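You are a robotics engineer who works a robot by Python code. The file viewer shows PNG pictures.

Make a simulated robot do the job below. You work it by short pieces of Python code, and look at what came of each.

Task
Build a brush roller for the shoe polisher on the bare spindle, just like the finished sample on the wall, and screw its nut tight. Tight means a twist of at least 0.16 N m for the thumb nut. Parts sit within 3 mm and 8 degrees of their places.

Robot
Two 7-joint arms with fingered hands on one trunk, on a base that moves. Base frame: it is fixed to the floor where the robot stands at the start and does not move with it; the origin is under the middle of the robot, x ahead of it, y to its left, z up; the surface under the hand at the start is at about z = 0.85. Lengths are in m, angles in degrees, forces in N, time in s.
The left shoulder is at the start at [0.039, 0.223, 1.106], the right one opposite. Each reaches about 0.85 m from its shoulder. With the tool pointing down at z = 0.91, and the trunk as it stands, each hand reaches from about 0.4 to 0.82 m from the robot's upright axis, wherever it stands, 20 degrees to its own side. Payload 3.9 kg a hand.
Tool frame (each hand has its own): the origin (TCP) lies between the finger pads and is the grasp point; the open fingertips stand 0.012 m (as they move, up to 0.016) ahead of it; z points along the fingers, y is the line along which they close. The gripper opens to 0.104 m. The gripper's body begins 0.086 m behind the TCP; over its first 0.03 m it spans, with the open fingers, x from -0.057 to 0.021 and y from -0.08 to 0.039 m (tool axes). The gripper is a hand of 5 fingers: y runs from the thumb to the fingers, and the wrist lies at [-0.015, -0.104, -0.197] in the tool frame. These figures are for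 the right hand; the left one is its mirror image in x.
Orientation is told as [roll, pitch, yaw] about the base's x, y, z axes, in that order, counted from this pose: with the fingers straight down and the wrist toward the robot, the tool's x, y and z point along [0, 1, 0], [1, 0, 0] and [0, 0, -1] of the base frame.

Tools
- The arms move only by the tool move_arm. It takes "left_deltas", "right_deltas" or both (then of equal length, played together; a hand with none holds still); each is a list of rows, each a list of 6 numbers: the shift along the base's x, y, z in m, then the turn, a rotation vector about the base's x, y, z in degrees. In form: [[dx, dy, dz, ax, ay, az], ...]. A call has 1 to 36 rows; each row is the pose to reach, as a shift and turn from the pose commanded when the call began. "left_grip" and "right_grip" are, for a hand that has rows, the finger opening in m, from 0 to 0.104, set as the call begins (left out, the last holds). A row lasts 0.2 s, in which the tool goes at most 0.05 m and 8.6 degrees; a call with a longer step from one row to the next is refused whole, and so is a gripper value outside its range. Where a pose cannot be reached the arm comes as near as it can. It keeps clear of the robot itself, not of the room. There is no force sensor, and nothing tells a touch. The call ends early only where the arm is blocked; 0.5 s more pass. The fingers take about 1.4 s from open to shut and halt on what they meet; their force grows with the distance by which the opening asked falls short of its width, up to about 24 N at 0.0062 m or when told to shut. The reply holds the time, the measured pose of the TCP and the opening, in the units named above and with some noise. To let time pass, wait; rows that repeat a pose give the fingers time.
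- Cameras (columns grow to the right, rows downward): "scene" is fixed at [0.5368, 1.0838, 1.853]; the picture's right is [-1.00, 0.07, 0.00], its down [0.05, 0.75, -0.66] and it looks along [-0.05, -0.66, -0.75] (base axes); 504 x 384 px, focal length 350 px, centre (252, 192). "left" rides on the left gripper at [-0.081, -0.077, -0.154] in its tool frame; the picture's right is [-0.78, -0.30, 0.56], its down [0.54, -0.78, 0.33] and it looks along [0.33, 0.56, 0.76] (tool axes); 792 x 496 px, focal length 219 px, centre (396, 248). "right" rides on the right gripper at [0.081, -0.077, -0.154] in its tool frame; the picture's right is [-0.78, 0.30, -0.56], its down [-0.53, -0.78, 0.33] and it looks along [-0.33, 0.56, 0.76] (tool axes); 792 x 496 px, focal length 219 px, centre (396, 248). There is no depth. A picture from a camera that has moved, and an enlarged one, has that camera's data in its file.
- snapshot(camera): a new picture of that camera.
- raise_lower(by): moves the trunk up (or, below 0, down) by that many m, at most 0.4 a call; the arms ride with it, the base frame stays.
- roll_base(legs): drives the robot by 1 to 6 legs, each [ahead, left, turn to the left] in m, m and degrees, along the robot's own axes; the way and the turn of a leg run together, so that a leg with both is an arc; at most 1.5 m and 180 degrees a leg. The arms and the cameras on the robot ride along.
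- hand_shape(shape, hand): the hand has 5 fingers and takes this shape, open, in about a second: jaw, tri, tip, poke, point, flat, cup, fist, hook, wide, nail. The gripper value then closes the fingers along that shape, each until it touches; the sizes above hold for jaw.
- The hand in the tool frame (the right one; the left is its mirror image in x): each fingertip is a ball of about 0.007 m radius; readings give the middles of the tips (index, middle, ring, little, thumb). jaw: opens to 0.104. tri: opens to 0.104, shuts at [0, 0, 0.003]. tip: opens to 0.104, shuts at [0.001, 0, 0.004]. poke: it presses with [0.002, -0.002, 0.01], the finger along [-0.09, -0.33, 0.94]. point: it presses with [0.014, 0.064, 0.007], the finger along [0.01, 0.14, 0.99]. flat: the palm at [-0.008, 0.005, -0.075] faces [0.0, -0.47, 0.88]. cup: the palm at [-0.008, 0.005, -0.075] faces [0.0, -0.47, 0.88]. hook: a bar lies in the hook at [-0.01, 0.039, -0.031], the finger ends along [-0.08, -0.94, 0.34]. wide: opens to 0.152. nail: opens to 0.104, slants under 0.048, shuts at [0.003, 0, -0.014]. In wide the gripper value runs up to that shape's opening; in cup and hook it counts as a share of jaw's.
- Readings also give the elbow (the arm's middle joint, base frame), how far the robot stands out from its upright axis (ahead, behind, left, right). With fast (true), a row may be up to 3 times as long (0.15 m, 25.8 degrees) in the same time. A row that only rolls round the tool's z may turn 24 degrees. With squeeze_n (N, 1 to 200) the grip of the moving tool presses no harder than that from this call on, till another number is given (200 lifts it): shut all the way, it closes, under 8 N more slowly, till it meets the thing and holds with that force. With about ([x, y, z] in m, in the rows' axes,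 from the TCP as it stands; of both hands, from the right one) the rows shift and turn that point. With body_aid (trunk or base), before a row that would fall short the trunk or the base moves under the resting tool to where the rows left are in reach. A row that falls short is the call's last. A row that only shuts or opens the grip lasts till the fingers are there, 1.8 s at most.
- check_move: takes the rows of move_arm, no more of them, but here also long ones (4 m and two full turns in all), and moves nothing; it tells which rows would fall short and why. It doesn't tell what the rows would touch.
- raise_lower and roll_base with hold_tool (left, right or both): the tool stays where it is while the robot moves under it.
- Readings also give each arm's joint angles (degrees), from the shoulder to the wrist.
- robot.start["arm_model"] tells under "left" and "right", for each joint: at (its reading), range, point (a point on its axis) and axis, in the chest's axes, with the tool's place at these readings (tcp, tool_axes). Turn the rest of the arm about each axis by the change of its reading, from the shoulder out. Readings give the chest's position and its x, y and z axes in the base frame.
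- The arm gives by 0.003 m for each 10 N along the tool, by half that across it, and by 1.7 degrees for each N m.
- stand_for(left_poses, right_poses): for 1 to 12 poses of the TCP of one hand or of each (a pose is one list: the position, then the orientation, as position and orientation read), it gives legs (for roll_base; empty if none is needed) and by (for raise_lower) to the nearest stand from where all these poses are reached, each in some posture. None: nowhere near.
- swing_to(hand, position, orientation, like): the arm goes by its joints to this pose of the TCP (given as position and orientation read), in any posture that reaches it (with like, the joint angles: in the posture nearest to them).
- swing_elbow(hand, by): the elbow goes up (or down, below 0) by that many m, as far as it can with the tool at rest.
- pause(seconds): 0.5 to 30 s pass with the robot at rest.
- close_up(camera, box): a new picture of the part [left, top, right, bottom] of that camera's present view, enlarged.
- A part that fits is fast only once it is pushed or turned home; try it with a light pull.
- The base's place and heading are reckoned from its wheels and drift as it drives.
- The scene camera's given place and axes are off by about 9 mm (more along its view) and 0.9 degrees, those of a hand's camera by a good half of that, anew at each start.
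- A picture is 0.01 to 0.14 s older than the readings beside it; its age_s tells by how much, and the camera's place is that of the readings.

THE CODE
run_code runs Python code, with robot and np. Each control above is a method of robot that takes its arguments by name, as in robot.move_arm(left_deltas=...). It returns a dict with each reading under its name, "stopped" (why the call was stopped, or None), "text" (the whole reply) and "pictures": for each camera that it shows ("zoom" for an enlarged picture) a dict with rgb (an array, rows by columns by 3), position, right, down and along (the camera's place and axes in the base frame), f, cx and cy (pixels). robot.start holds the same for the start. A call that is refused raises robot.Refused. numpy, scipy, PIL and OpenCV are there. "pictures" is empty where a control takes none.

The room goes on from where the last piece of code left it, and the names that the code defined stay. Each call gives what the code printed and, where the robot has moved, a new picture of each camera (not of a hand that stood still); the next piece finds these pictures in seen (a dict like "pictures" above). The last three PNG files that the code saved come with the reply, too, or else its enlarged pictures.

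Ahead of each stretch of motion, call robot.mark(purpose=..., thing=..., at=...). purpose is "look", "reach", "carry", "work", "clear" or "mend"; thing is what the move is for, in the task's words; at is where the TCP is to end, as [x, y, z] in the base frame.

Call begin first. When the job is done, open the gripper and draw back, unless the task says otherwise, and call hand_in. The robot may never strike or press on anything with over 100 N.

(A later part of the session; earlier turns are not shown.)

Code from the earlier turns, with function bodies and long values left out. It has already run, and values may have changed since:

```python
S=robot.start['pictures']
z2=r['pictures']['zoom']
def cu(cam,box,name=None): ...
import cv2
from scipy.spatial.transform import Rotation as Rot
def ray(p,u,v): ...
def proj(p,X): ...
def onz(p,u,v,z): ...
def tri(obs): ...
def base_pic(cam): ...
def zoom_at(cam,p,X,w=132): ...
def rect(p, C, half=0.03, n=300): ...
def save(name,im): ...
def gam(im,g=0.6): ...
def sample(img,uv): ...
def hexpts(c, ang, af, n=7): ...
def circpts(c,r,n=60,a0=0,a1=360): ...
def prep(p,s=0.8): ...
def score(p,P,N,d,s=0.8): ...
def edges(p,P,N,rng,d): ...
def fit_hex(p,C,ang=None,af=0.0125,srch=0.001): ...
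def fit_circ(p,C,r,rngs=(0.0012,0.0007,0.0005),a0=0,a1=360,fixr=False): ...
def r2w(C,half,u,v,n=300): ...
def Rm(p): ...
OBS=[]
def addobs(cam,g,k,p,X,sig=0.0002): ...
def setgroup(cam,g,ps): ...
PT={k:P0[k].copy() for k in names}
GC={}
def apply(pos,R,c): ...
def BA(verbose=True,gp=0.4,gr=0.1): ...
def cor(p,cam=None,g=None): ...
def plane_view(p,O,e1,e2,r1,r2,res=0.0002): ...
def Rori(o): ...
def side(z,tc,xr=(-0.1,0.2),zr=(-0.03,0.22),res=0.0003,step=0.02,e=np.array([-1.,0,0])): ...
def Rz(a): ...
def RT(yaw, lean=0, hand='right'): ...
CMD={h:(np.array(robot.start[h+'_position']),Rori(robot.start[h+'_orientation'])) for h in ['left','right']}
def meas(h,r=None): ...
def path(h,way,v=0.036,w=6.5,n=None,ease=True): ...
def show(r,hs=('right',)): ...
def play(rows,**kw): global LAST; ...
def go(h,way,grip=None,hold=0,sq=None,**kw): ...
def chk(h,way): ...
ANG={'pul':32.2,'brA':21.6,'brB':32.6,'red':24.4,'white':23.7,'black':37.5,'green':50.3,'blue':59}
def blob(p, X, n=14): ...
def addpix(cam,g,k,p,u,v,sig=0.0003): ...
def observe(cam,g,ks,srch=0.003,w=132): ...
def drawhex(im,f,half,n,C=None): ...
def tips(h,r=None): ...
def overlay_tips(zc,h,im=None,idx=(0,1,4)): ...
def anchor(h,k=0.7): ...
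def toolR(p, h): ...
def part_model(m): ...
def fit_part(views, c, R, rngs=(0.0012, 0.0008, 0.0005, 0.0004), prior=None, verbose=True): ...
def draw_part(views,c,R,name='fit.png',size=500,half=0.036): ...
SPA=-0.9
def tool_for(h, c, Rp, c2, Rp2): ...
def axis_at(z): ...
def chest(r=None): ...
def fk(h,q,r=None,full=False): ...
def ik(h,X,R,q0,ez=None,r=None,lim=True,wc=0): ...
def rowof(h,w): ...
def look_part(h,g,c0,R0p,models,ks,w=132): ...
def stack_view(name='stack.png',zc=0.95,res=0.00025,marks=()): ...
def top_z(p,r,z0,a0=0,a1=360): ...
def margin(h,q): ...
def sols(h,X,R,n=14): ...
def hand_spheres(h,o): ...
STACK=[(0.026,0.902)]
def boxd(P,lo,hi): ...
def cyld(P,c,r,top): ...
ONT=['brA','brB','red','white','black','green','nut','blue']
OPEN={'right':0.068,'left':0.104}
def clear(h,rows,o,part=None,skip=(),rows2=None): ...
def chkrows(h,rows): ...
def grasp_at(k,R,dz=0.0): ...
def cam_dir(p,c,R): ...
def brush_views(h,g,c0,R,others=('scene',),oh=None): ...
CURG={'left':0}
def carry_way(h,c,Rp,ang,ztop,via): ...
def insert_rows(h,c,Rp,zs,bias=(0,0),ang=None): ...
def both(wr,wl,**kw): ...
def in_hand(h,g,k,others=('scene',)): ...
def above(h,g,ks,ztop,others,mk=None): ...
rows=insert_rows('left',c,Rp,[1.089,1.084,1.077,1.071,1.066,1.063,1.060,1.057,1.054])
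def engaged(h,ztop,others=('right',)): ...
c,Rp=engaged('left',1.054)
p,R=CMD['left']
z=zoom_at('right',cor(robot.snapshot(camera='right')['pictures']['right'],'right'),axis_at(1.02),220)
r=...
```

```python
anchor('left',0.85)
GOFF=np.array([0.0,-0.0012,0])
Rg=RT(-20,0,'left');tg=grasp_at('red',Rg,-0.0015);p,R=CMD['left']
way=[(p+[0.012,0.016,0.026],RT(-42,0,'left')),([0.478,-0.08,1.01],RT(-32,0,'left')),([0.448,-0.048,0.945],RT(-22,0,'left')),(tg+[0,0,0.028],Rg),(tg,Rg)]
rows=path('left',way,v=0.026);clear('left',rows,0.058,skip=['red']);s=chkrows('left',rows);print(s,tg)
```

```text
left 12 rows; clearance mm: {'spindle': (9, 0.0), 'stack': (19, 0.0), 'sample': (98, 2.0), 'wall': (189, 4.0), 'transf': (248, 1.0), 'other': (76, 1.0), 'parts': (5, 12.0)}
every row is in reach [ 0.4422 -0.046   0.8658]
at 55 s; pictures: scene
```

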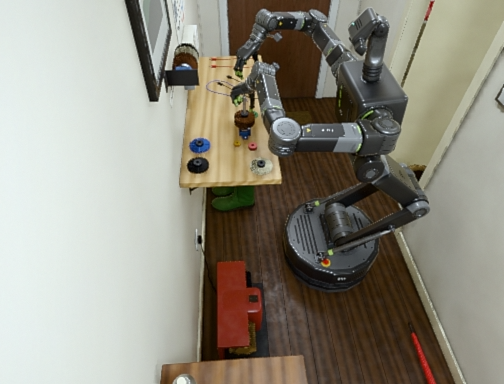

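```python
Rg=RT(-14,0,'left');tg=grasp_at('red',Rg,-0.0015)
way=[(p+[0.012,0.016,0.026],RT(-42,0,'left')),([0.476,-0.08,1.01],RT(-30,0,'left')),([0.446,-0.048,0.945],RT(-17,0,'left')),(tg+[0,0,0.028],Rg),(tg,Rg)]
rows=path('left',way,v=0.026);clear('left',rows,0.052,skip=['red']);s=chkrows('left',rows);print(s,tg)
if s.startswith('every'):
    robot.mark(purpose='reach',thing='red spacer',at=tg.tolist())
    r=play({'left':rows},left_grip=0.052);OPEN['left']=0.052;print(tips('left'))
    z=cu('left',[322,215,462,355]);zc=cor(z,'left');save('a.png',overlay_tips(zc,'left'))
    f=fit_hex(zc,PT['red'],None,0.0124,0.003);print(f,(f['c']-PT['red'])*1e3,fit_circ(zc,f['c'],0.019))
```

```text
left 12 rows; clearance mm: {'spindle': (9, 0.0), 'stack': (19, 0.0), 'sample': (98, 2.0), 'wall': (191, 3.25), 'transf': (249, 1.0), 'other': (76, 1.0), 'parts': (7, 12.0)}
every row is in reach [ 0.4422 -0.0459  0.8658]
t 57.6 stopped None base [-0.0057, 0.0029, -0.1] chest [0.0006, -0.0015, 1.1083]
left [ 0.4417 -0.0478  0.8654] [-0.2, -0.1, -14.2] open 0.0519 err mm [-0.5 -1.9 -0.4] deg [-0.22 -0.05 -0.2 ] J [90.1, 16.9, -91.9, 113.1, 46.7, -84.2, 84.6] elbow [0.3581, 0.3, 1.0717]
["left joints allow a turn about the tool's z of: [220.0, -110.0]"]
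[[ 0.4709 -0.0634  0.8608]
 [ 0.4757 -0.0469  0.8616]
 [ 0.4407 -0.0213  0.9206]
 [ 0.4427 -0.0109  0.9271]
 [ 0.4087 -0.0401  0.8627]]
{'c': array([ 0.4402, -0.0461,  0.8673]), 'ang': np.float64(24.228508629439865), 'af': np.float64(0.012438236218711516), 'rms': np.float64(0.013752888699372075)} [-0.8275 -0.4468  0.    ] {'c': array([ 0.4402, -0.0461,  0.8673]), 'r': np.float64(0.01887506137980876), 'rms': np.float64(0.024574701295933234)}
at 58 s; pictures: scene, left, a.png
```

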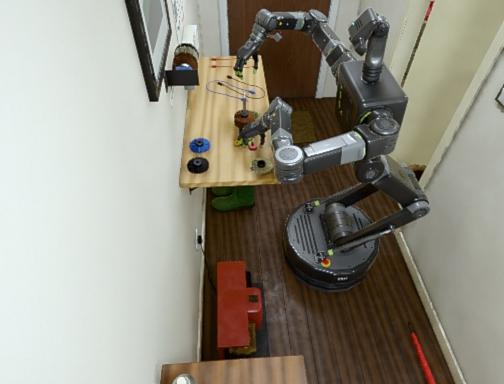

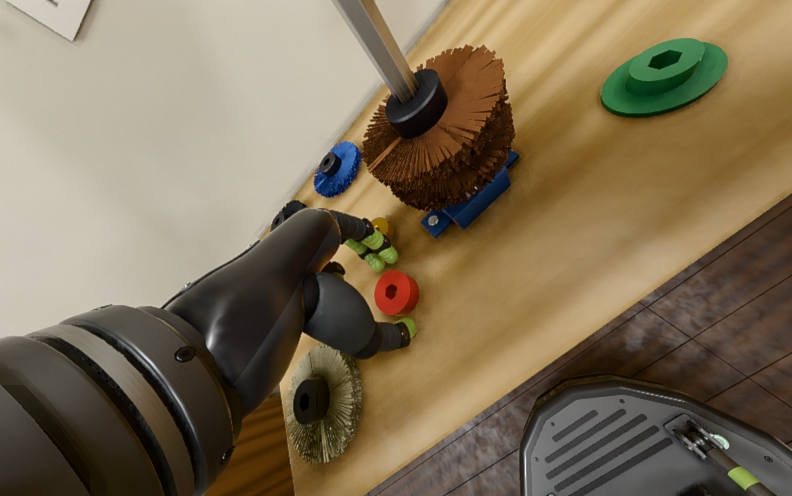

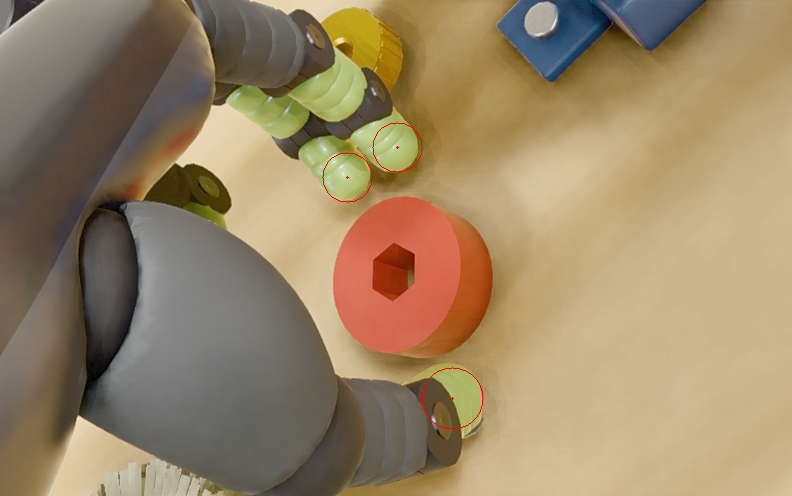

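```python
r=play({'left':np.array([[0,0.0012,0,0,0,0]])},left_grip=0.0,squeeze_n=14)
if r['left_opening']>0.036: r=play({'left':np.zeros((1,6))},left_grip=0.0,squeeze_n=14)
print(r['left_fingertips'],r['left_opening'])
def get_views(h,g,c0,R,others,mk):
    views=[]
    for o in (h,)+tuple(others):
        if o=='scene': v=cor(zoom_at('scene',cor(S['scene'],'scene',0),c0,56),'scene',0)
        else:
            ob=robot.snapshot(camera=o)['pictures'][o];ob['cam']=o;gg=g if o==h else CURG.get(o)
            v=cor(zoom_at(o,cor(ob,o,gg),c0,140),o,gg)
        views.append((v,mk(o==h,cam_dir(v,c0,R),1 if h=='right' else -1)))
    return views
def mk_red(own,a,s):
    if own: return [('hex',),('c',0.019,0,a-45,a+45,16),('c',0.019,0,a+130,a+230,16),('c',0.019,0.016,a-55,a+45,16) if s>0 else ('c',0.019,0.016,a-45,a+55,16)]
    return [('hex',),('c',0.019,0.016,a-55,a+55,14),('c',0.019,0,a-40,a+40,12)]
tcp,Rt=meas('left');c0=tcp+Rt@np.array([0.0,-0.0015,0]);c0[2]=PT['red'][2]
views=get_views('left',None,c0,Rz(24.4),(),mk_red)
f=fit_hex(views[0][0],c0,None,0.0124,0.003);print(f)
c,Rp=fit_part(views,f['c'],Rz(f['ang']));draw_part(views,c,Rp,half=0.04)
```

```text
t 58.3 stopped None base [-0.0057, 0.0029, -0.1] chest [0.0005, -0.0015, 1.1083]
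left [ 0.442  -0.0449  0.8659] [-0.2, -0.1, -14.2] open 0.0402 err mm [-0.2 -0.2  0.1] deg [-0.22 -0.05 -0.2 ] J [90.0, 17.1, -91.9, 113.2, 46.7, -84.1, 84.5] elbow [0.3565, 0.2991, 1.0726]
["left joints allow a turn about the tool's z of: [220.0, -110.0]"]
t 59.1 stopped None base [-0.0057, 0.0029, -0.1] chest [0.0006, -0.0015, 1.1083]
left [ 0.4422 -0.0448  0.8659] [-0.2, -0.1, -14.2] open 0.0338 err mm [-0.  -0.1  0.1] deg [-0.22 -0.05 -0.2 ] J [90.0, 17.1, -91.9, 113.2, 46.7, -84.1, 84.5] elbow [0.3565, 0.2991, 1.0726]
["left joints allow a turn about the tool's z of: [220.0, -110.0]"]
[[-0.0091, 0.0225, 0.0039], [0.0087, 0.0233, 0.0035], [0.0256, -0.007, -0.0584], [0.0355, -0.008, -0.0638], [-0.0004, -0.0235, 0.0022]] 0.0338
{'c': array([ 0.4433, -0.0449,  0.8673]), 'ang': np.float64(22.380004924886457), 'af': np.float64(0.012551852587909572), 'rms': np.float64(0.02624697085327421)}
c [ 0.4428 -0.0452  0.8681] rpy [ 0.22  0.86 22.53] sd [0.15 0.1  0.25 0.27 0.25 1.08] med px 0.24
at 59 s; pictures: scene, left, fit.png
```

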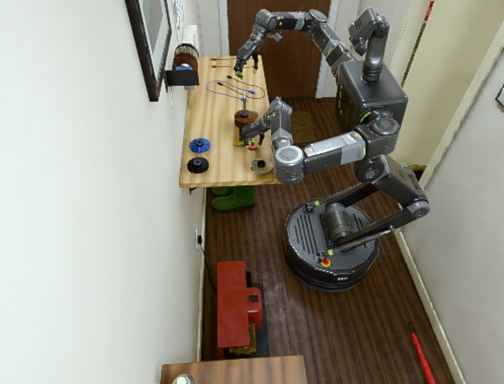

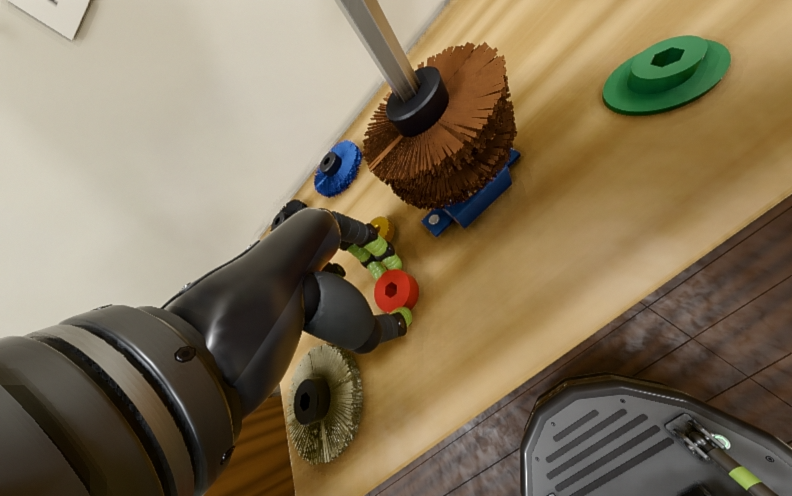

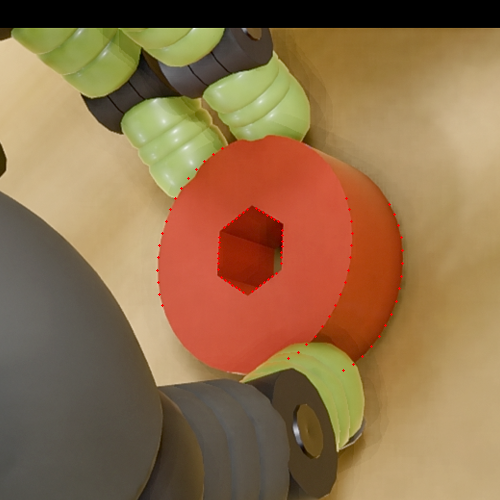

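```python
c=np.array([0.4430,-0.0450,0.8677]);Rp=Rz(22.4)
way=carry_way('left',c,Rp,SPA,1.080,[(c+[0,0,0.04],0.04),([0.447,-0.06,1.02],0.5),([0.457,-0.108,1.09],0.85)])
rows=path('left',way,v=0.034);clear('left',rows,0.034,part=(0.02,0.016),skip=['red']);s=chkrows('left',rows);print(s)
if s.startswith('every'):
    robot.mark(purpose='carry',thing='red spacer',at=[0.469,-0.152,0.984])
    r=play({'left':rows});print(r['left_fingertips']);ONT.remove('red')
    observe('right',13,['white','green','black']);CURG['right']=13
    observe('left',4,['black','green']);BA(False);print(GC['left',4],GC['right',13],PT['tip'])
    c0=axis_at(1.080);views=get_views('left',4,c0,Rz(SPA),('right',),mk_red)
    f=fit_hex(views[0][0],c0,None,0.0124,0.003);print(f)
    c,Rp=fit_part(views,f['c'],Rz((f['ang']+30)%60-30));print('off',(c-axis_at(1.080))*1e3);draw_part(views,c,Rp,half=0.04)
```

```text
left 11 rows; clearance mm: {'spindle': (14, 11.0), 'stack': (30, 2.5), 'sample': (97, 11.0), 'wall': (205, 11.0), 'transf': (265, 11.0), 'other': (75, 11.0), 'parts': (14, 0.0)}
every row is in reach
t 62.5 stopped None base [-0.0057, 0.0029, -0.1] chest [0.0005, -0.0037, 1.1073]
left [ 0.4668 -0.1522  1.0765] [-0.2, -0.1, -37.6] open 0.0313 err mm [-0.5 -0.4 -1.6] deg [-0.22  0.04 -0.3 ] J [108.4, 1.6, -73.6, 85.3, 74.0, -82.1, 47.4] elbow [0.3574, 0.2143, 1.1775]
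["left joints allow a turn about the tool's z of: [100.0, -70.0]"]
[[-0.0091, 0.0225, 0.0039], [0.0105, 0.0217, 0.0026], [0.0258, -0.0039, -0.0651], [0.037, -0.0053, -0.0701], [0.0005, -0.0234, 0.0025]]
white d mm [-0.3  0.5  0. ] ang 23.9 af 12.24 rms 0.030
green d mm [-0.   0.1  0. ] ang 50.3 af 12.38 rms 0.014
black d mm [2.  1.4 0. ] ang 32.5 af 11.01 rms 0.244
black d mm [1.1 0.6 0. ] ang 37.2 af 12.35 rms 0.020
green d mm [0.3 0.4 0. ] ang 49.9 af 12.46 rms 0.016
[ 0.0739 -0.0171  0.0547  0.0006  0.0383 -0.0604] [ 0.1393 -0.3012  0.6387 -0.0667 -0.0785 -0.0403] [ 0.468  -0.1527  1.0559]
{'c': array([ 0.4669, -0.152 ,  1.08  ]), 'ang': np.float64(59.615833696372434), 'af': np.float64(0.012465928268130136), 'rms': np.float64(0.020488389120416794)}
c [ 0.4685 -0.1518  1.0779] rpy [ 1.26 -0.18  0.04] sd [0.04 0.03 0.04 0.21 0.17 0.59] med px 0.22
off [ 0.4837  0.8841 -2.1426]
at 63 s; pictures: scene, left, obs.png, fit.png
```

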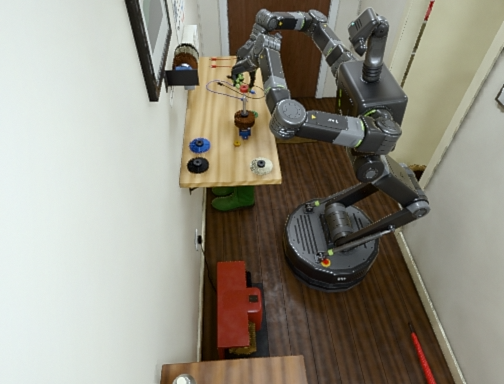

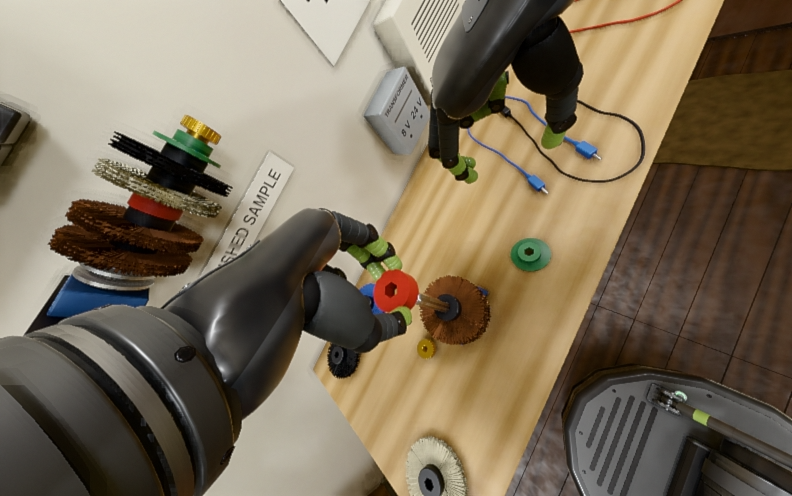

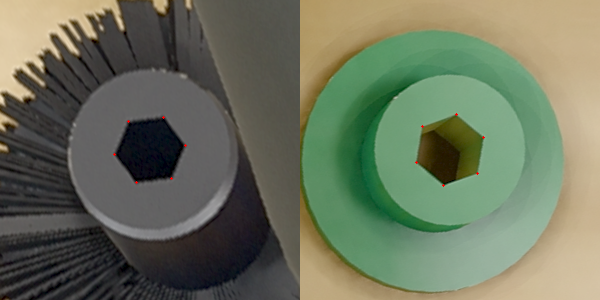

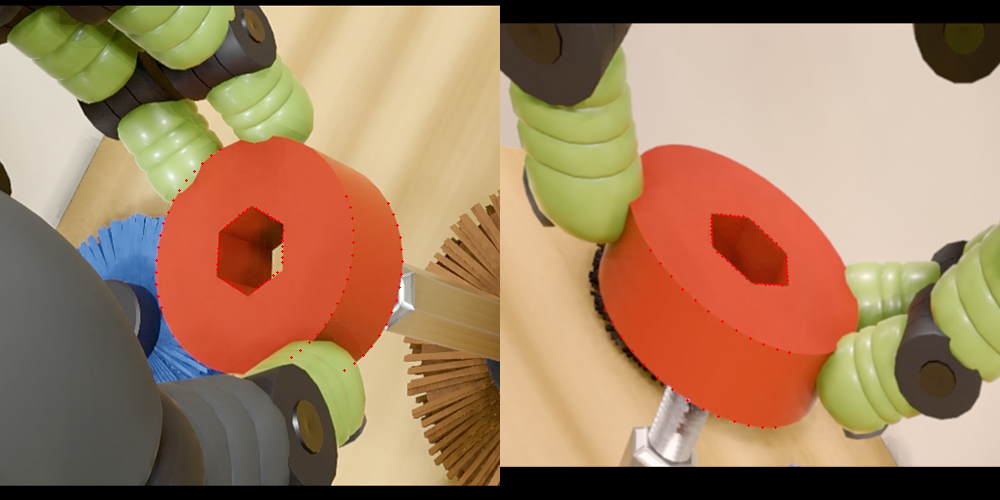

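```python
OBS[:]=[o for o in OBS if not(o[0]=='right' and o[1]==13 and o[2]=='black')];BA(False);print(GC['right',13],PT['tip'])
views=get_views('left',4,c,Rz(SPA),('right',),mk_red)
c,Rp=fit_part(views,c,Rp);print('off',(c-axis_at(1.080))*1e3)
e=Rot.from_matrix(Rp).as_euler('xyz',degrees=True);Rp=Rot.from_euler('xyz',[e[0]*0.7,e[1]*0.7,e[2]],degrees=True).as_matrix()
rows=insert_rows('left',c,Rp,[1.076,1.071,1.064,1.058,1.054,1.051,1.048,1.045,1.042])
r=play({'left':rows});print(r['left_fingertips'])
c0=axis_at(1.042);views=get_views('left',None,c0,Rz(SPA),('right',),lambda o,a,s:mk_red(o,a,s)[1:])
c,Rp=fit_part(views,c0,Rz(SPA),rngs=(0.002,0.0012,0.0008,0.0005));print('off',(c-c0)*1e3);draw_part(views,c,Rp,half=0.04)
```

```text
[-0.0439 -0.0002  0.0968 -0.0364  0.0242  0.0187] [ 0.468  -0.1524  1.0558]
c [ 0.4683 -0.1516  1.0781] rpy [ 1.34 -0.39 -0.09] sd [0.04 0.03 0.04 0.2  0.17 0.58] med px 0.24
off [ 0.3442  0.8485 -1.9114]
t 64.7 stopped None base [-0.0057, 0.0029, -0.1] chest [0.0008, -0.0021, 1.1096]
left [ 0.467  -0.1517  1.0419] [-1.0, 0.0, -38.2] open 0.0314 err mm [ 0.   1.  -0.1] deg [ 0.15  0.33 -0.09] J [104.8, 2.9, -76.1, 88.3, 71.6, -78.9, 49.0] elbow [0.3618, 0.2213, 1.1599]
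["left joints allow a turn about the tool's z of: [100.0, -80.0]"]
[[-0.0087, 0.0213, 0.0046], [0.0085, 0.0222, 0.0029], [0.0258, -0.0039, -0.0651], [0.037, -0.0053, -0.0701], [0.0005, -0.0234, 0.0025]]
c [ 0.4693 -0.1517  1.0423] rpy [ 2.4  -0.72  1.27] sd [ 0.11  0.1   0.17  0.53  1.33 29.79] med px 0.56
off [1.3572 0.7573 0.3389]
at 65 s; pictures: scene, left, fit.png
```

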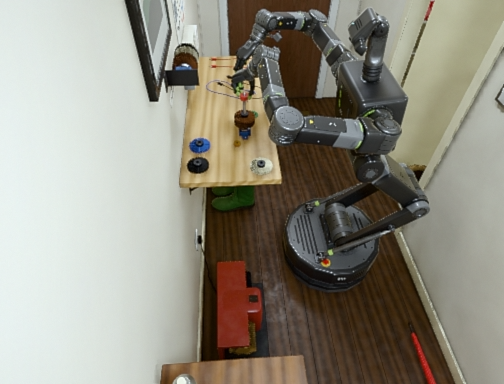

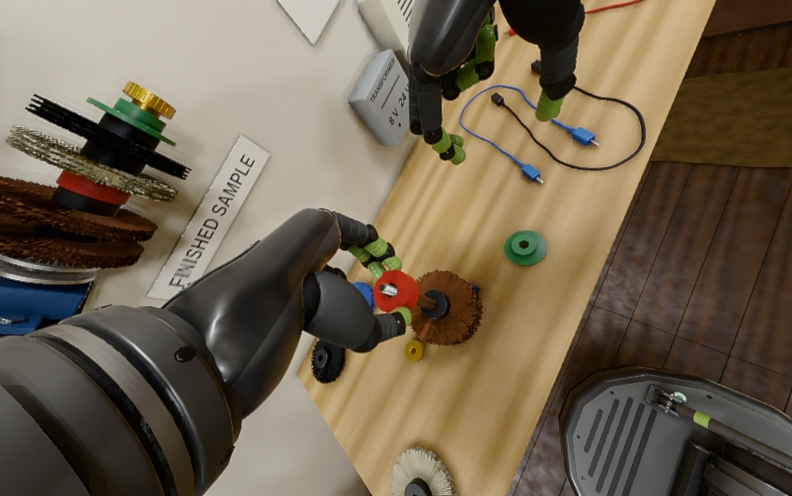

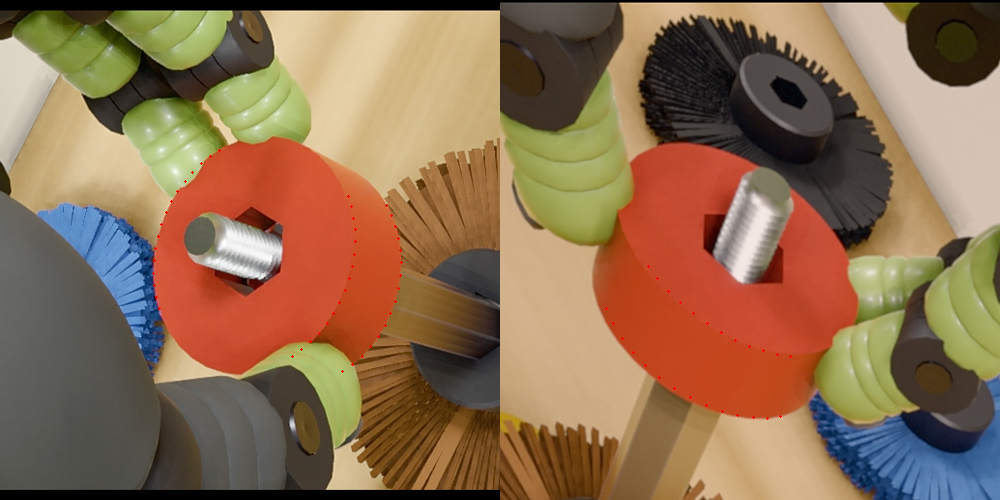

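```python
p,R=CMD['left']
r=go('left',[(p+[-0.0002,-0.0003,-0.058],R)],v=0.011);print(r['left_fingertips'])
if abs(meas('left')[0][2]-CMD['left'][0][2])<0.003:
    robot.mark(purpose='clear',thing='red spacer',at=CMD['left'][0].tolist())
    r=play({'left':np.zeros((1,6))},left_grip=0.056);OPEN['left']=0.056
    STACK.append((0.02,0.971));ps=stack_view()
    ob=robot.snapshot(camera='right')['pictures']['right'];pr=cor(zoom_at('right',cor(ob,'right',13),axis_at(0.97),132),'right',13)
    print(top_z(ps,0.019,0.971),top_z(pr,0.019,0.971));save('a.png',gam(pr['rgb']))
    pw=cor(zoom_at('right',cor(ob,'right',13),PT['white'],132),'right',13);print(fit_hex(pw,PT['white'],None,0.0124,0.003))
```

```text
t 66.5 stopped None base [-0.0057, 0.0029, -0.1] chest [0.0008, -0.002, 1.11]
left [ 0.467  -0.152   0.9842] [-1.0, -0.1, -38.2] open 0.0314 err mm [0.2 1.  0.2] deg [ 0.09  0.25 -0.09] J [99.6, 4.1, -80.8, 91.9, 66.0, -74.7, 52.1] elbow [0.3657, 0.224, 1.1293]
["left joints allow a turn about the tool's z of: [110.0, -80.0]"]
[[-0.0087, 0.0213, 0.0046], [0.0085, 0.0222, 0.0029], [0.0258, -0.0039, -0.0651], [0.037, -0.0053, -0.0701], [0.0005, -0.0234, 0.0025]]
t 68.2 stopped None base [-0.0057, 0.0029, -0.1] chest [0.0003, -0.0022, 1.11]
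left [ 0.4668 -0.1532  0.9852] [-1.0, 0.0, -38.2] open 0.0554 err mm [ 0.  -0.2  1.2] deg [ 0.15  0.33 -0.09] J [99.6, 4.0, -80.8, 91.8, 66.1, -74.7, 52.1] elbow [0.3632, 0.224, 1.1298]
["left joints allow a turn about the tool's z of: [110.0, -90.0]"]
(np.float64(0.9710965859385057), array([-0.0099,  0.0006]), np.float64(0.07589595920642996)) (np.float64(0.9714993662788957), array([-0.074 ,  0.0776]), np.float64(0.035920273833918034))
{'c': array([0.4177, 0.0739, 0.8774]), 'ang': np.float64(23.96730701915633), 'af': np.float64(0.012309737162596117), 'rms': np.float64(0.0242172094304946)}
at 68 s; pictures: scene, left, stack.png, a.png
```

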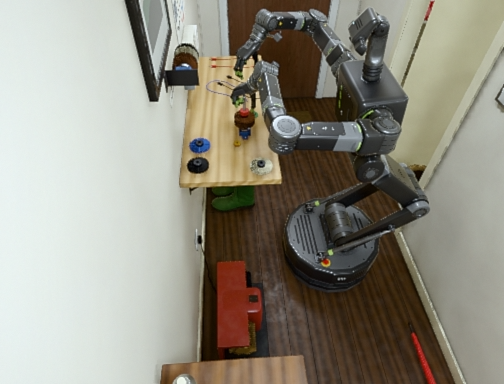

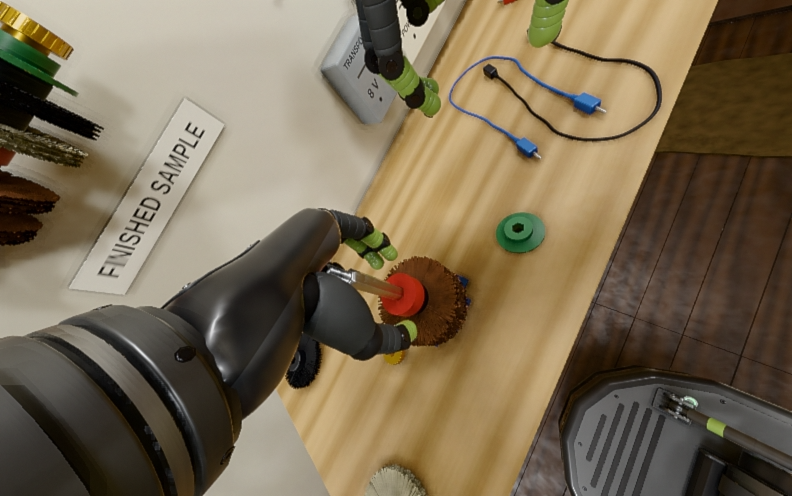

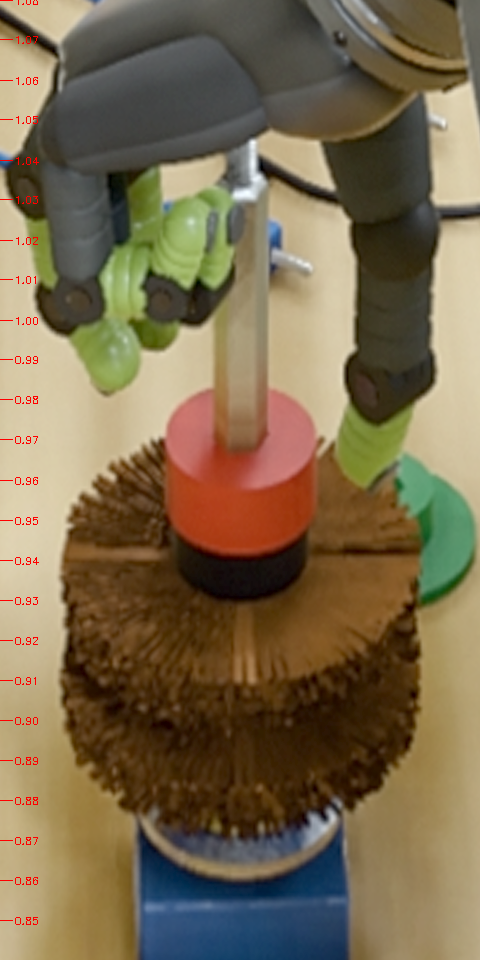

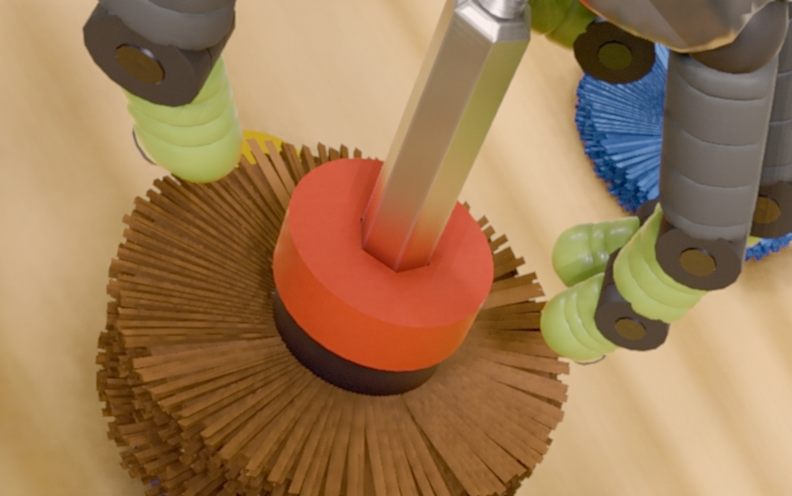

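```python
GOFF=np.array([0.0,-0.0008,0])
Rg=RT(-15,0,'left');tg=grasp_at('white',Rg,0.0003);p,R=CMD['left']
way=[(p+[0.011,0.017,0.028],RT(-36,0,'left')),([0.472,-0.07,1.015],RT(-29,0,'left')),([0.43,0.05,0.96],RT(-18,0,'left')),(tg+[0,-0.001,0.028],Rg),(tg,Rg)]
rows=path('left',way,v=0.03);clear('left',rows,0.056,skip=['white']);s=chkrows('left',rows);print(s,tg)
if s.startswith('every'):
    robot.mark(purpose='reach',thing='white brush',at=tg.tolist())
    r=play({'left':rows});print(tips('left'))
    z=cu('left',[322,215,462,355]);zc=cor(z,'left');save('a.png',overlay_tips(zc,'left'))
    f=fit_hex(zc,PT['white'],None,0.0124,0.003);print(f,(f['c']-PT['white'])*1e3)
```

```text
left 14 rows; clearance mm: {'spindle': (6, 0.0), 'stack': (10, 0.0), 'sample': (103, 3.0), 'wall': (192, 3.0), 'transf': (250, 1.0), 'other': (80, 0.0), 'parts': (108, 14.0)}
every row is in reach [0.4185 0.0737 0.8777]
t 71.4 stopped None base [-0.0057, 0.0029, -0.1] chest [0.0005, -0.0001, 1.1061]
left [0.4176 0.0741 0.8775] [-0.3, 0.0, -15.0] open 0.0554 err mm [-0.9  0.4 -0.2] deg [-0.29  0.08 -0.  ] J [88.6, 40.4, -88.0, 130.5, 48.1, -81.8, 77.1] elbow [0.3018, 0.4216, 1.0717]
["left joints allow a turn about the tool's z of: [230.0, -100.0]"]
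[[0.4481 0.0564 0.8736]
 [0.4533 0.0731 0.8733]
 [0.4166 0.1006 0.9335]
 [0.4192 0.1114 0.9393]
 [0.3823 0.0831 0.8745]]
{'c': array([0.4173, 0.0733, 0.8774]), 'ang': np.float64(23.835673127798696), 'af': np.float64(0.012425910932927558), 'rms': np.float64(0.014572378966882096)} [-0.4214 -0.5839  0.    ]
at 71 s; pictures: scene, left, a.png
```

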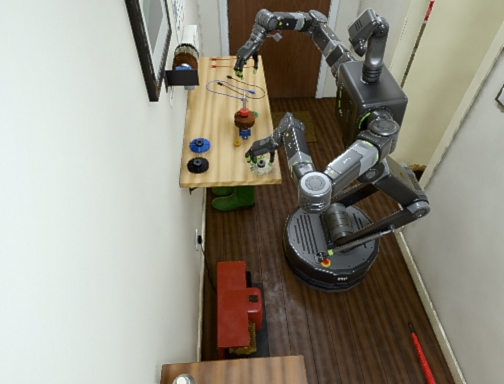

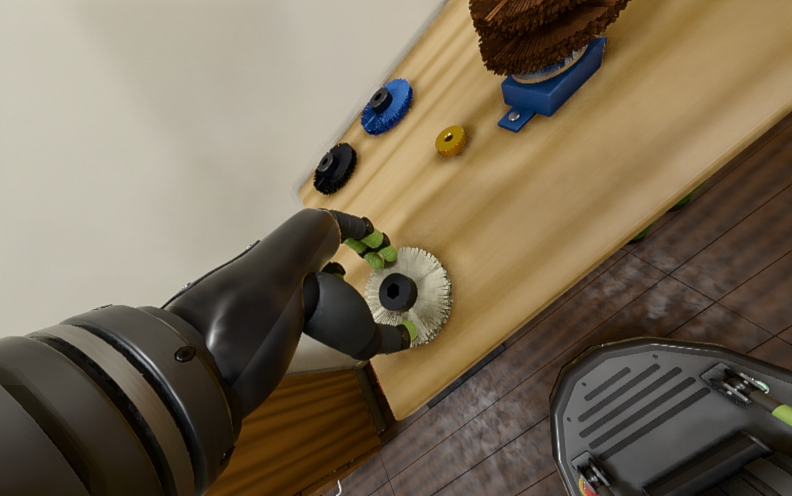

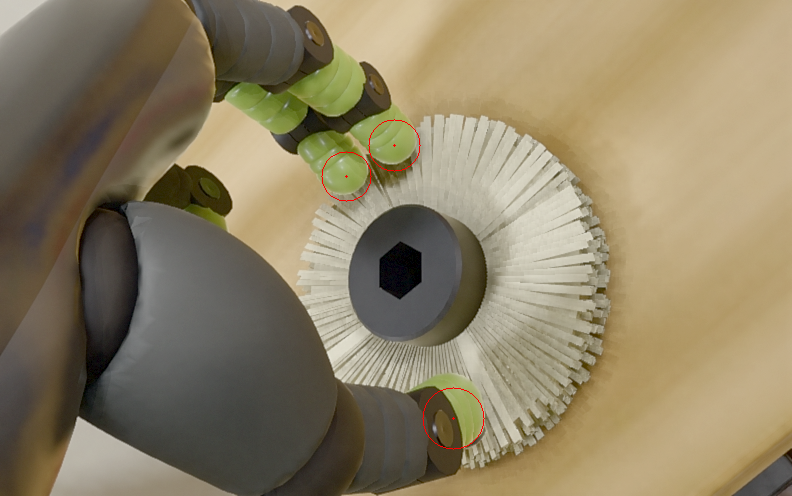

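```python
r=play({'left':np.zeros((1,6))},left_grip=0.0,squeeze_n=14);print(r['left_fingertips'],r['left_opening'])
cf,a,c,Rp=in_hand('left',None,'white',('scene',))
e=Rot.from_matrix(Rp).as_euler('xyz',degrees=True)
if 0.022<r['left_opening']<0.031 and abs(e[:2]).max()<3:
    c=(cf+c)/2;Rp=Rz(a)
    way=carry_way('left',c,Rp,SPA,1.092,[(c+[0,0,0.03],0.02),([0.432,0.012,1.03],0.45),([0.455,-0.085,1.105],0.82)])
    rows=path('left',way,v=0.034);clear('left',rows,0.03,part=(0.046,0.028),skip=['white']);s=chkrows('left',rows);print(s)
    if s.startswith('every'):
        robot.mark(purpose='carry',thing='white brush',at=[0.469,-0.152,0.998])
        r=play({'left':rows});print(r['left_fingertips']);ONT.remove('white')
        observe('right',14,['green','blue']);CURG['right']=14
        c,Rp,views=above('left',5,['black','green'],1.092,('right',))
```

```text
t 73.6 stopped None base [-0.0057, 0.0029, -0.1] chest [0.0005, -0.0002, 1.1061]
left [0.4175 0.0742 0.8774] [-0.3, 0.0, -15.0] open 0.0272 err mm [-1.   0.5 -0.3] deg [-0.29  0.08 -0.  ] J [88.6, 40.4, -88.0, 130.5, 48.1, -81.9, 77.1] elbow [0.3018, 0.4216, 1.0717]
["left joints allow a turn about the tool's z of: [230.0, -100.0]"]
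[[-0.0089, 0.019, 0.0049], [0.0083, 0.0199, 0.0043], [0.025, -0.0068, -0.0608], [0.036, -0.008, -0.0665], [0.0004, -0.0232, 0.0025]] 0.0272
{'c': array([0.4178, 0.0735, 0.8774]), 'ang': np.float64(22.899878136786455), 'af': np.float64(0.01242042098935887), 'rms': np.float64(0.016769876783405066)}
c [0.418  0.0736 0.8769] rpy [ 0.12  0.41 23.03] sd [0.05 0.04 0.07 0.39 0.61 0.84] med px 0.24
left 14 rows; clearance mm: {'spindle': (21, 11.0), 'stack': (89, 6.75), 'sample': (96, 14.0), 'wall': (205, 14.0), 'transf': (268, 14.0), 'other': (71, 13.0), 'parts': (105, 1.25)}
every row is in reach
t 76.9 stopped None base [-0.0057, 0.0029, -0.1] chest [-0.0001, -0.0023, 1.111]
left [ 0.4684 -0.1537  1.092 ] [-0.1, 0.0, -39.0] open 0.0271 err mm [-0.2 -1.1 -0.5] deg [-0.08  0.06 -0.2 ] J [109.9, 1.5, -73.8, 83.3, 76.5, -81.2, 44.8] elbow [0.3548, 0.2112, 1.1944]
["left joints allow a turn about the tool's z of: [90.0, -70.0]"]
[[-0.0089, 0.019, 0.0049], [0.0083, 0.0199, 0.0043], [0.0243, -0.0045, -0.0664], [0.0367, -0.0057, -0.0712], [0.0, -0.0215, 0.0035]]
green d mm [0.  0.1 0. ] ang 50.3 af 12.39 rms 0.014
blue d mm [2.1 2.9 0. ] ang 8.3 af 11.42 rms 0.133
black d mm [-1.9 -0.3  0. ] ang 37.3 af 12.32 rms 0.019
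green d mm [-1.  -0.3  0. ] ang 50.5 af 12.44 rms 0.012
[-0.174   0.0104  0.216   0.0485 -0.0749  0.0626] [ 0.468  -0.1526  1.056 ]
{'c': array([ 0.4673, -0.1535,  1.092 ]), 'ang': np.float64(58.70493143498596), 'af': np.float64(0.012392022468424892), 'rms': np.float64(0.016540177522807457)}
c [ 0.4673 -0.1535  1.092 ] rpy [-0.47  0.33 -0.87] sd [0.05 0.03 0.05 0.36 0.36 0.72] med px 0.2
off [-0.7451 -0.9158  0.0312]
at 77 s; pictures: scene, left, obs.png, fit.png
```

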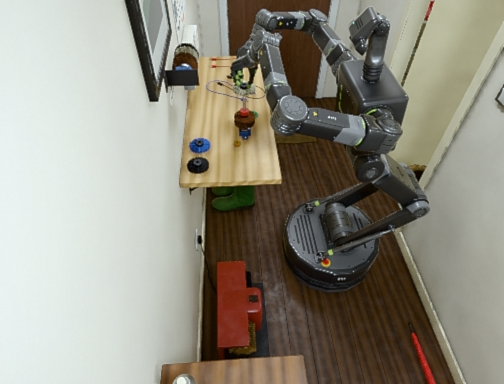

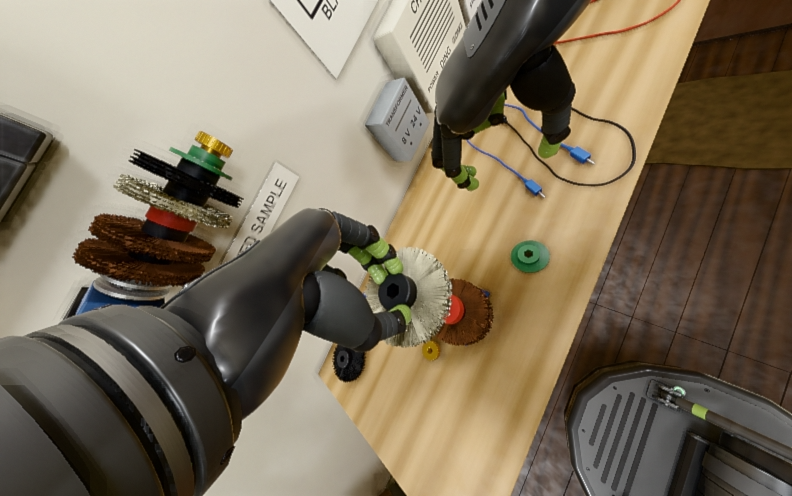

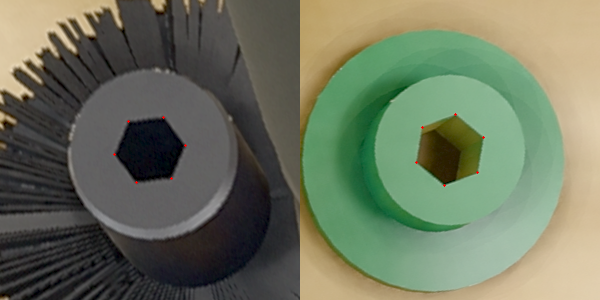

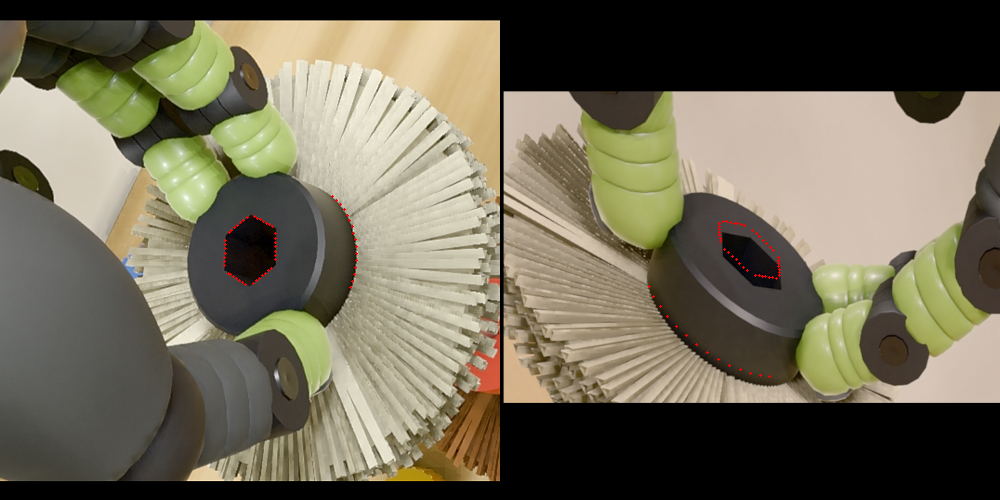

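```python
OBS[:]=[o for o in OBS if not(o[0]=='right' and o[1]==14 and o[2]=='blue')];BA(False);print(GC['right',14],PT['tip'])
_obs=observe
def observe(cam,g,ks,srch=0.003,w=132):
    b=robot.snapshot(camera=cam)['pictures'][cam];b['cam']=cam;setgroup(cam,g,[b]);bc=cor(b,cam,g)
    for k in ks:
        u,v=proj(bc,PT[k])[0]
        if not(15<u<777 and 15<v<481): print(k,'out of view');continue
        z=zoom_at(cam,bc,PT[k],w);zc=cor(z,cam,g)
        f=fit_hex(zc,PT[k],ANG[k],0.0124,srch);u,v=proj(zc,f['c'])[0]
        ok=f['rms']<0.055 and abs((f['ang']-ANG[k]+30)%60-30)<2.5 and abs(f['af']-0.0124)<0.0004
        if ok: addpix(cam,g,k,z,u,v,0.00015)
        print(k,'ok' if ok else 'REJECT','d mm',((f['c']-PT[k])*1e3).round(1),'ang %.1f af %.2f rms %.3f'%(f['ang'],f['af']*1e3,f['rms']))
    return b
views=brush_views('left',5,c,Rz(SPA),('right',))
c,Rp=fit_part(views,c,Rp,rngs=(0.002,0.0012,0.0008,0.0005));print('off',(c-axis_at(1.092))*1e3);draw_part(views,c,Rp,half=0.05)
```

```text
[ 0.0171  0.0268  0.0009 -0.009   0.0058 -0.0051] [ 0.4679 -0.1524  1.0559]
c [ 0.4678 -0.1532  1.0912] rpy [ 0.05  0.14 -1.46] sd [0.04 0.03 0.03 0.19 0.28 0.56] med px 0.24
off [-0.1009 -0.851  -0.8456]
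at 77 s; pictures: fit.png
```

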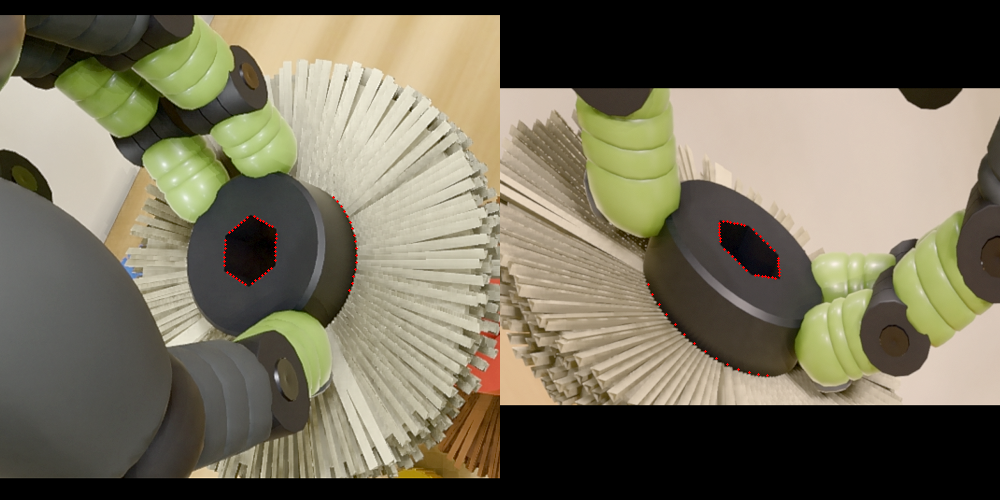

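```python
Rp=Rz(-1.4)
rows=insert_rows('left',c,Rp,[1.089,1.084,1.077,1.071,1.066,1.063,1.060,1.057,1.054],bias=(0,-0.0002))
r=play({'left':rows});print(r['left_fingertips'])
c,Rp=engaged('left',1.054)
if abs(c[2]-1.054)<0.002:
    p,R=CMD['left'];r=go('left',[(p+[0,0,0.9975-c[2]],R)],v=0.011);print(r['left_fingertips'])
    ob=robot.snapshot(camera='right')['pictures']['right'];pr=cor(zoom_at('right',cor(ob,'right',14),axis_at(0.99),160),'right',14);save('a.png',gam(pr['rgb']))
    print(top_z(pr,0.0163,0.998,170,280))
```

```text
t 79.6 stopped None base [-0.0057, 0.0029, -0.1] chest [-0.0002, -0.0023, 1.111]
left [ 0.4689 -0.1513  1.054 ] [-0.1, 0.0, -38.3] open 0.0271 err mm [ 0.3  0.6 -1.4] deg [-0.08  0.06 -0.  ] J [106.4, 2.5, -76.1, 86.9, 72.9, -79.3, 47.7] elbow [0.3579, 0.2159, 1.1735]
["left joints allow a turn about the tool's z of: [100.0, -80.0]"]
[[-0.0083, 0.0179, 0.0038], [0.0083, 0.0199, 0.0043], [0.0243, -0.0045, -0.0664], [0.0367, -0.0057, -0.0712], [0.0002, -0.0231, 0.0031]]
c [ 0.4669 -0.1528  1.0552] rpy [1.67 5.19 0.74] sd [0.07 0.04 0.08 0.42 0.46 0.89] med px 0.38
[-1.0537 -0.404   1.2284]
t 81.3 stopped None base [-0.0057, 0.0029, -0.1] chest [-0.0002, -0.003, 1.1082]
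left [ 0.4683 -0.1535  0.9973] [-0.2, 0.0, -38.3] open 0.0271 err mm [-0.3 -1.6 -0.3] deg [-0.16  0.12 -0.  ] J [101.9, 3.7, -80.8, 90.8, 68.0, -75.2, 51.2] elbow [0.3636, 0.2239, 1.1438]
["left joints allow a turn about the tool's z of: [110.0, -80.0]"]
[[-0.0083, 0.0179, 0.0038], [0.0083, 0.0199, 0.0043], [0.0243, -0.0045, -0.0664], [0.0367, -0.0057, -0.0712], [0.0002, -0.0231, 0.0031]]
(np.float64(0.9979146304839203), array([-0.1586,  0.166 ]), np.float64(0.02298628206475537))
at 81 s; pictures: scene, left, fit.png, a.png
```

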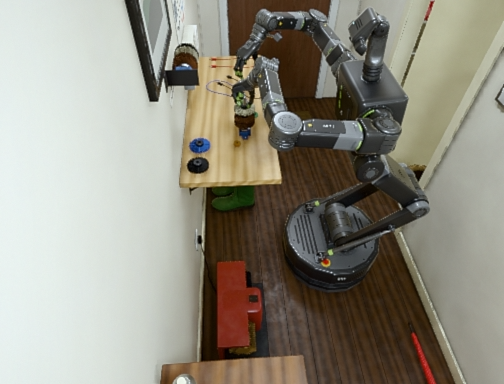

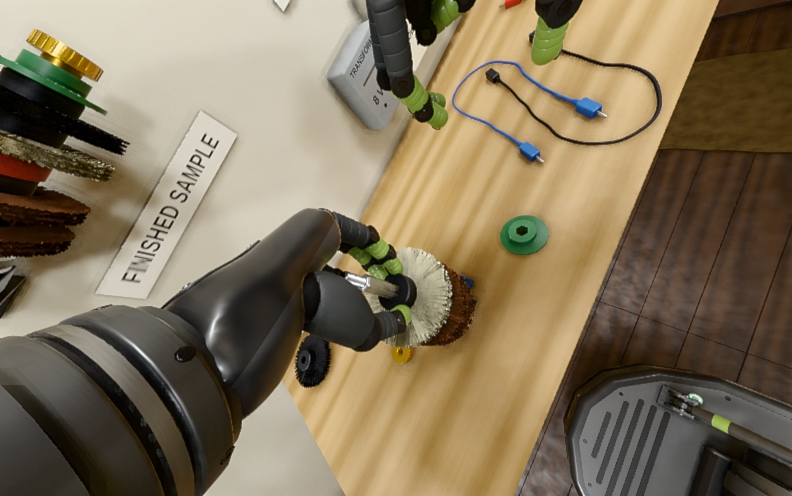

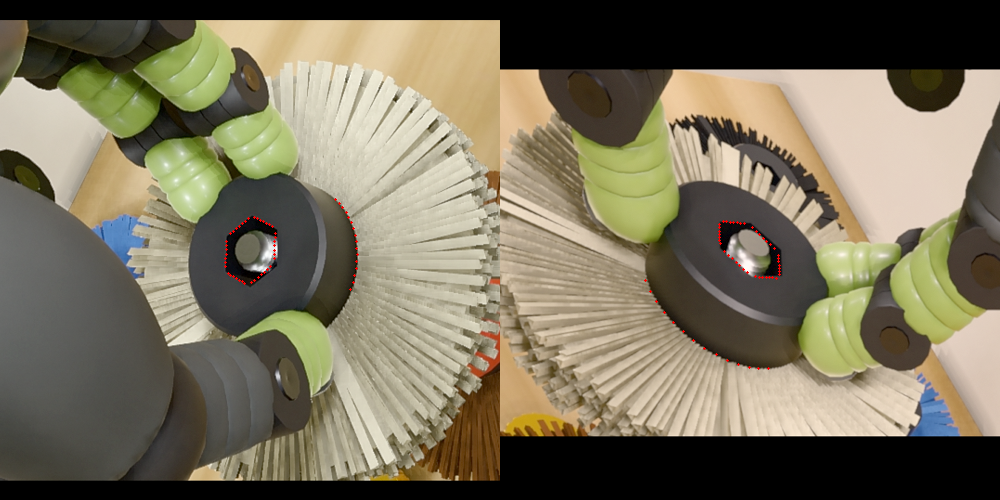

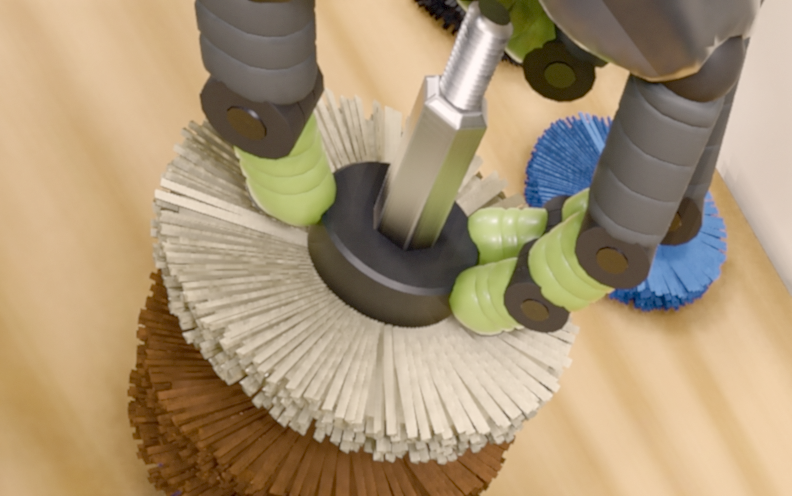

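```python
robot.mark(purpose='clear',thing='white brush',at=CMD['left'][0].tolist())
r=play({'left':np.zeros((1,6))},left_grip=0.052);OPEN['left']=0.052
STACK+= [(0.046,0.9845),(0.017,0.998)]
sl=cor(S['left'],'left',0)
ob=robot.snapshot(camera='right')['pictures']['right'];pr=cor(zoom_at('right',cor(ob,'right',14),PT['black']+[0.03,0,0],132),'right',14)
ps=cor(zoom_at('scene',cor(S['scene'],'scene',0),PT['black']+[0.03,0,0],70),'scene',0)
ims=[]
for p in (cor(z2,'left',0),ps):
    im=gam(rect(p,[0.68,0.04,0.8515],0.1,500)).copy()
    for x in np.arange(0.6,0.78,0.01):
        i=int((0.78-x)/0.2*500);cv2.line(im,(0,i),(25,i),(255,0,0));cv2.line(im,(480,i),(500,i),(255,0,0));cv2.putText(im,'%.2f'%x,(27,i+4),0,0.35,(255,0,0))
    ims.append(im)
save('a.png',np.hstack(ims))
print(fit_hex(ps,PT['black'],None,0.0124,0.003),PT['black'])
p,R=CMD['left']
for yaw in [50,57,65]:
    Rg=RT(yaw,0,'left');tg=grasp_at('black',Rg,0.0003)
    way=[(p+[0.011,0.017,0.03],RT(-35,0,'left')),([0.52,-0.05,1.025],RT(-35+(yaw+35)*0.35,0,'left')),([0.60,0.04,0.965],RT(yaw-16,0,'left')),(tg+[-0.004,0,0.028],Rg),(tg,Rg)]
    rows=path('left',way,v=0.032);clear('left',rows,0.052,skip=['black']);print(yaw,chkrows('left',rows))
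```

```text
t 83.1 stopped None base [-0.0057, 0.0029, -0.1] chest [-0.0002, -0.003, 1.1082]
left [ 0.4683 -0.1534  0.9976] [-0.1, 0.0, -38.3] open 0.0515 err mm [-0.3 -1.5 -0. ] deg [-0.08  0.06 -0.  ] J [101.9, 3.7, -80.8, 90.8, 68.1, -75.2, 51.2] elbow [0.3636, 0.2239, 1.1438]
["left joints allow a turn about the tool's z of: [110.0, -80.0]"]
{'c': array([0.6706, 0.0502, 0.8776]), 'ang': np.float64(36.648898991072144), 'af': np.float64(0.012118502182759347), 'rms': np.float64(0.04099149480210252)} [0.6705 0.0503 0.8776]
left 20 rows; clearance mm: {'spindle': (9, 0.0), 'stack': (1, 0.0), 'sample': (7, 16.75), 'wall': (7, 20.0), 'transf': (250, 0.0), 'other': (75, 0.0), 'parts': (45, 20.0)}
50 every row is in reach
left 21 rows; clearance mm: {'spindle': (9, 0.0), 'stack': (1, 0.0), 'sample': (1, 17.25), 'wall': (12, 21.0), 'transf': (250, 0.0), 'other': (75, 0.0), 'parts': (42, 21.0)}
57 every row is in reach
left 23 rows; clearance mm: {'spindle': (9, 0.0), 'stack': (1, 0.0), 'sample': (-8, 19.0), 'wall': (-2, 23.0), 'transf': (250, 0.0), 'other': (75, 0.0), 'parts': (39, 23.0)}
65 every row is in reach
at 83 s; pictures: scene, left, a.png
```

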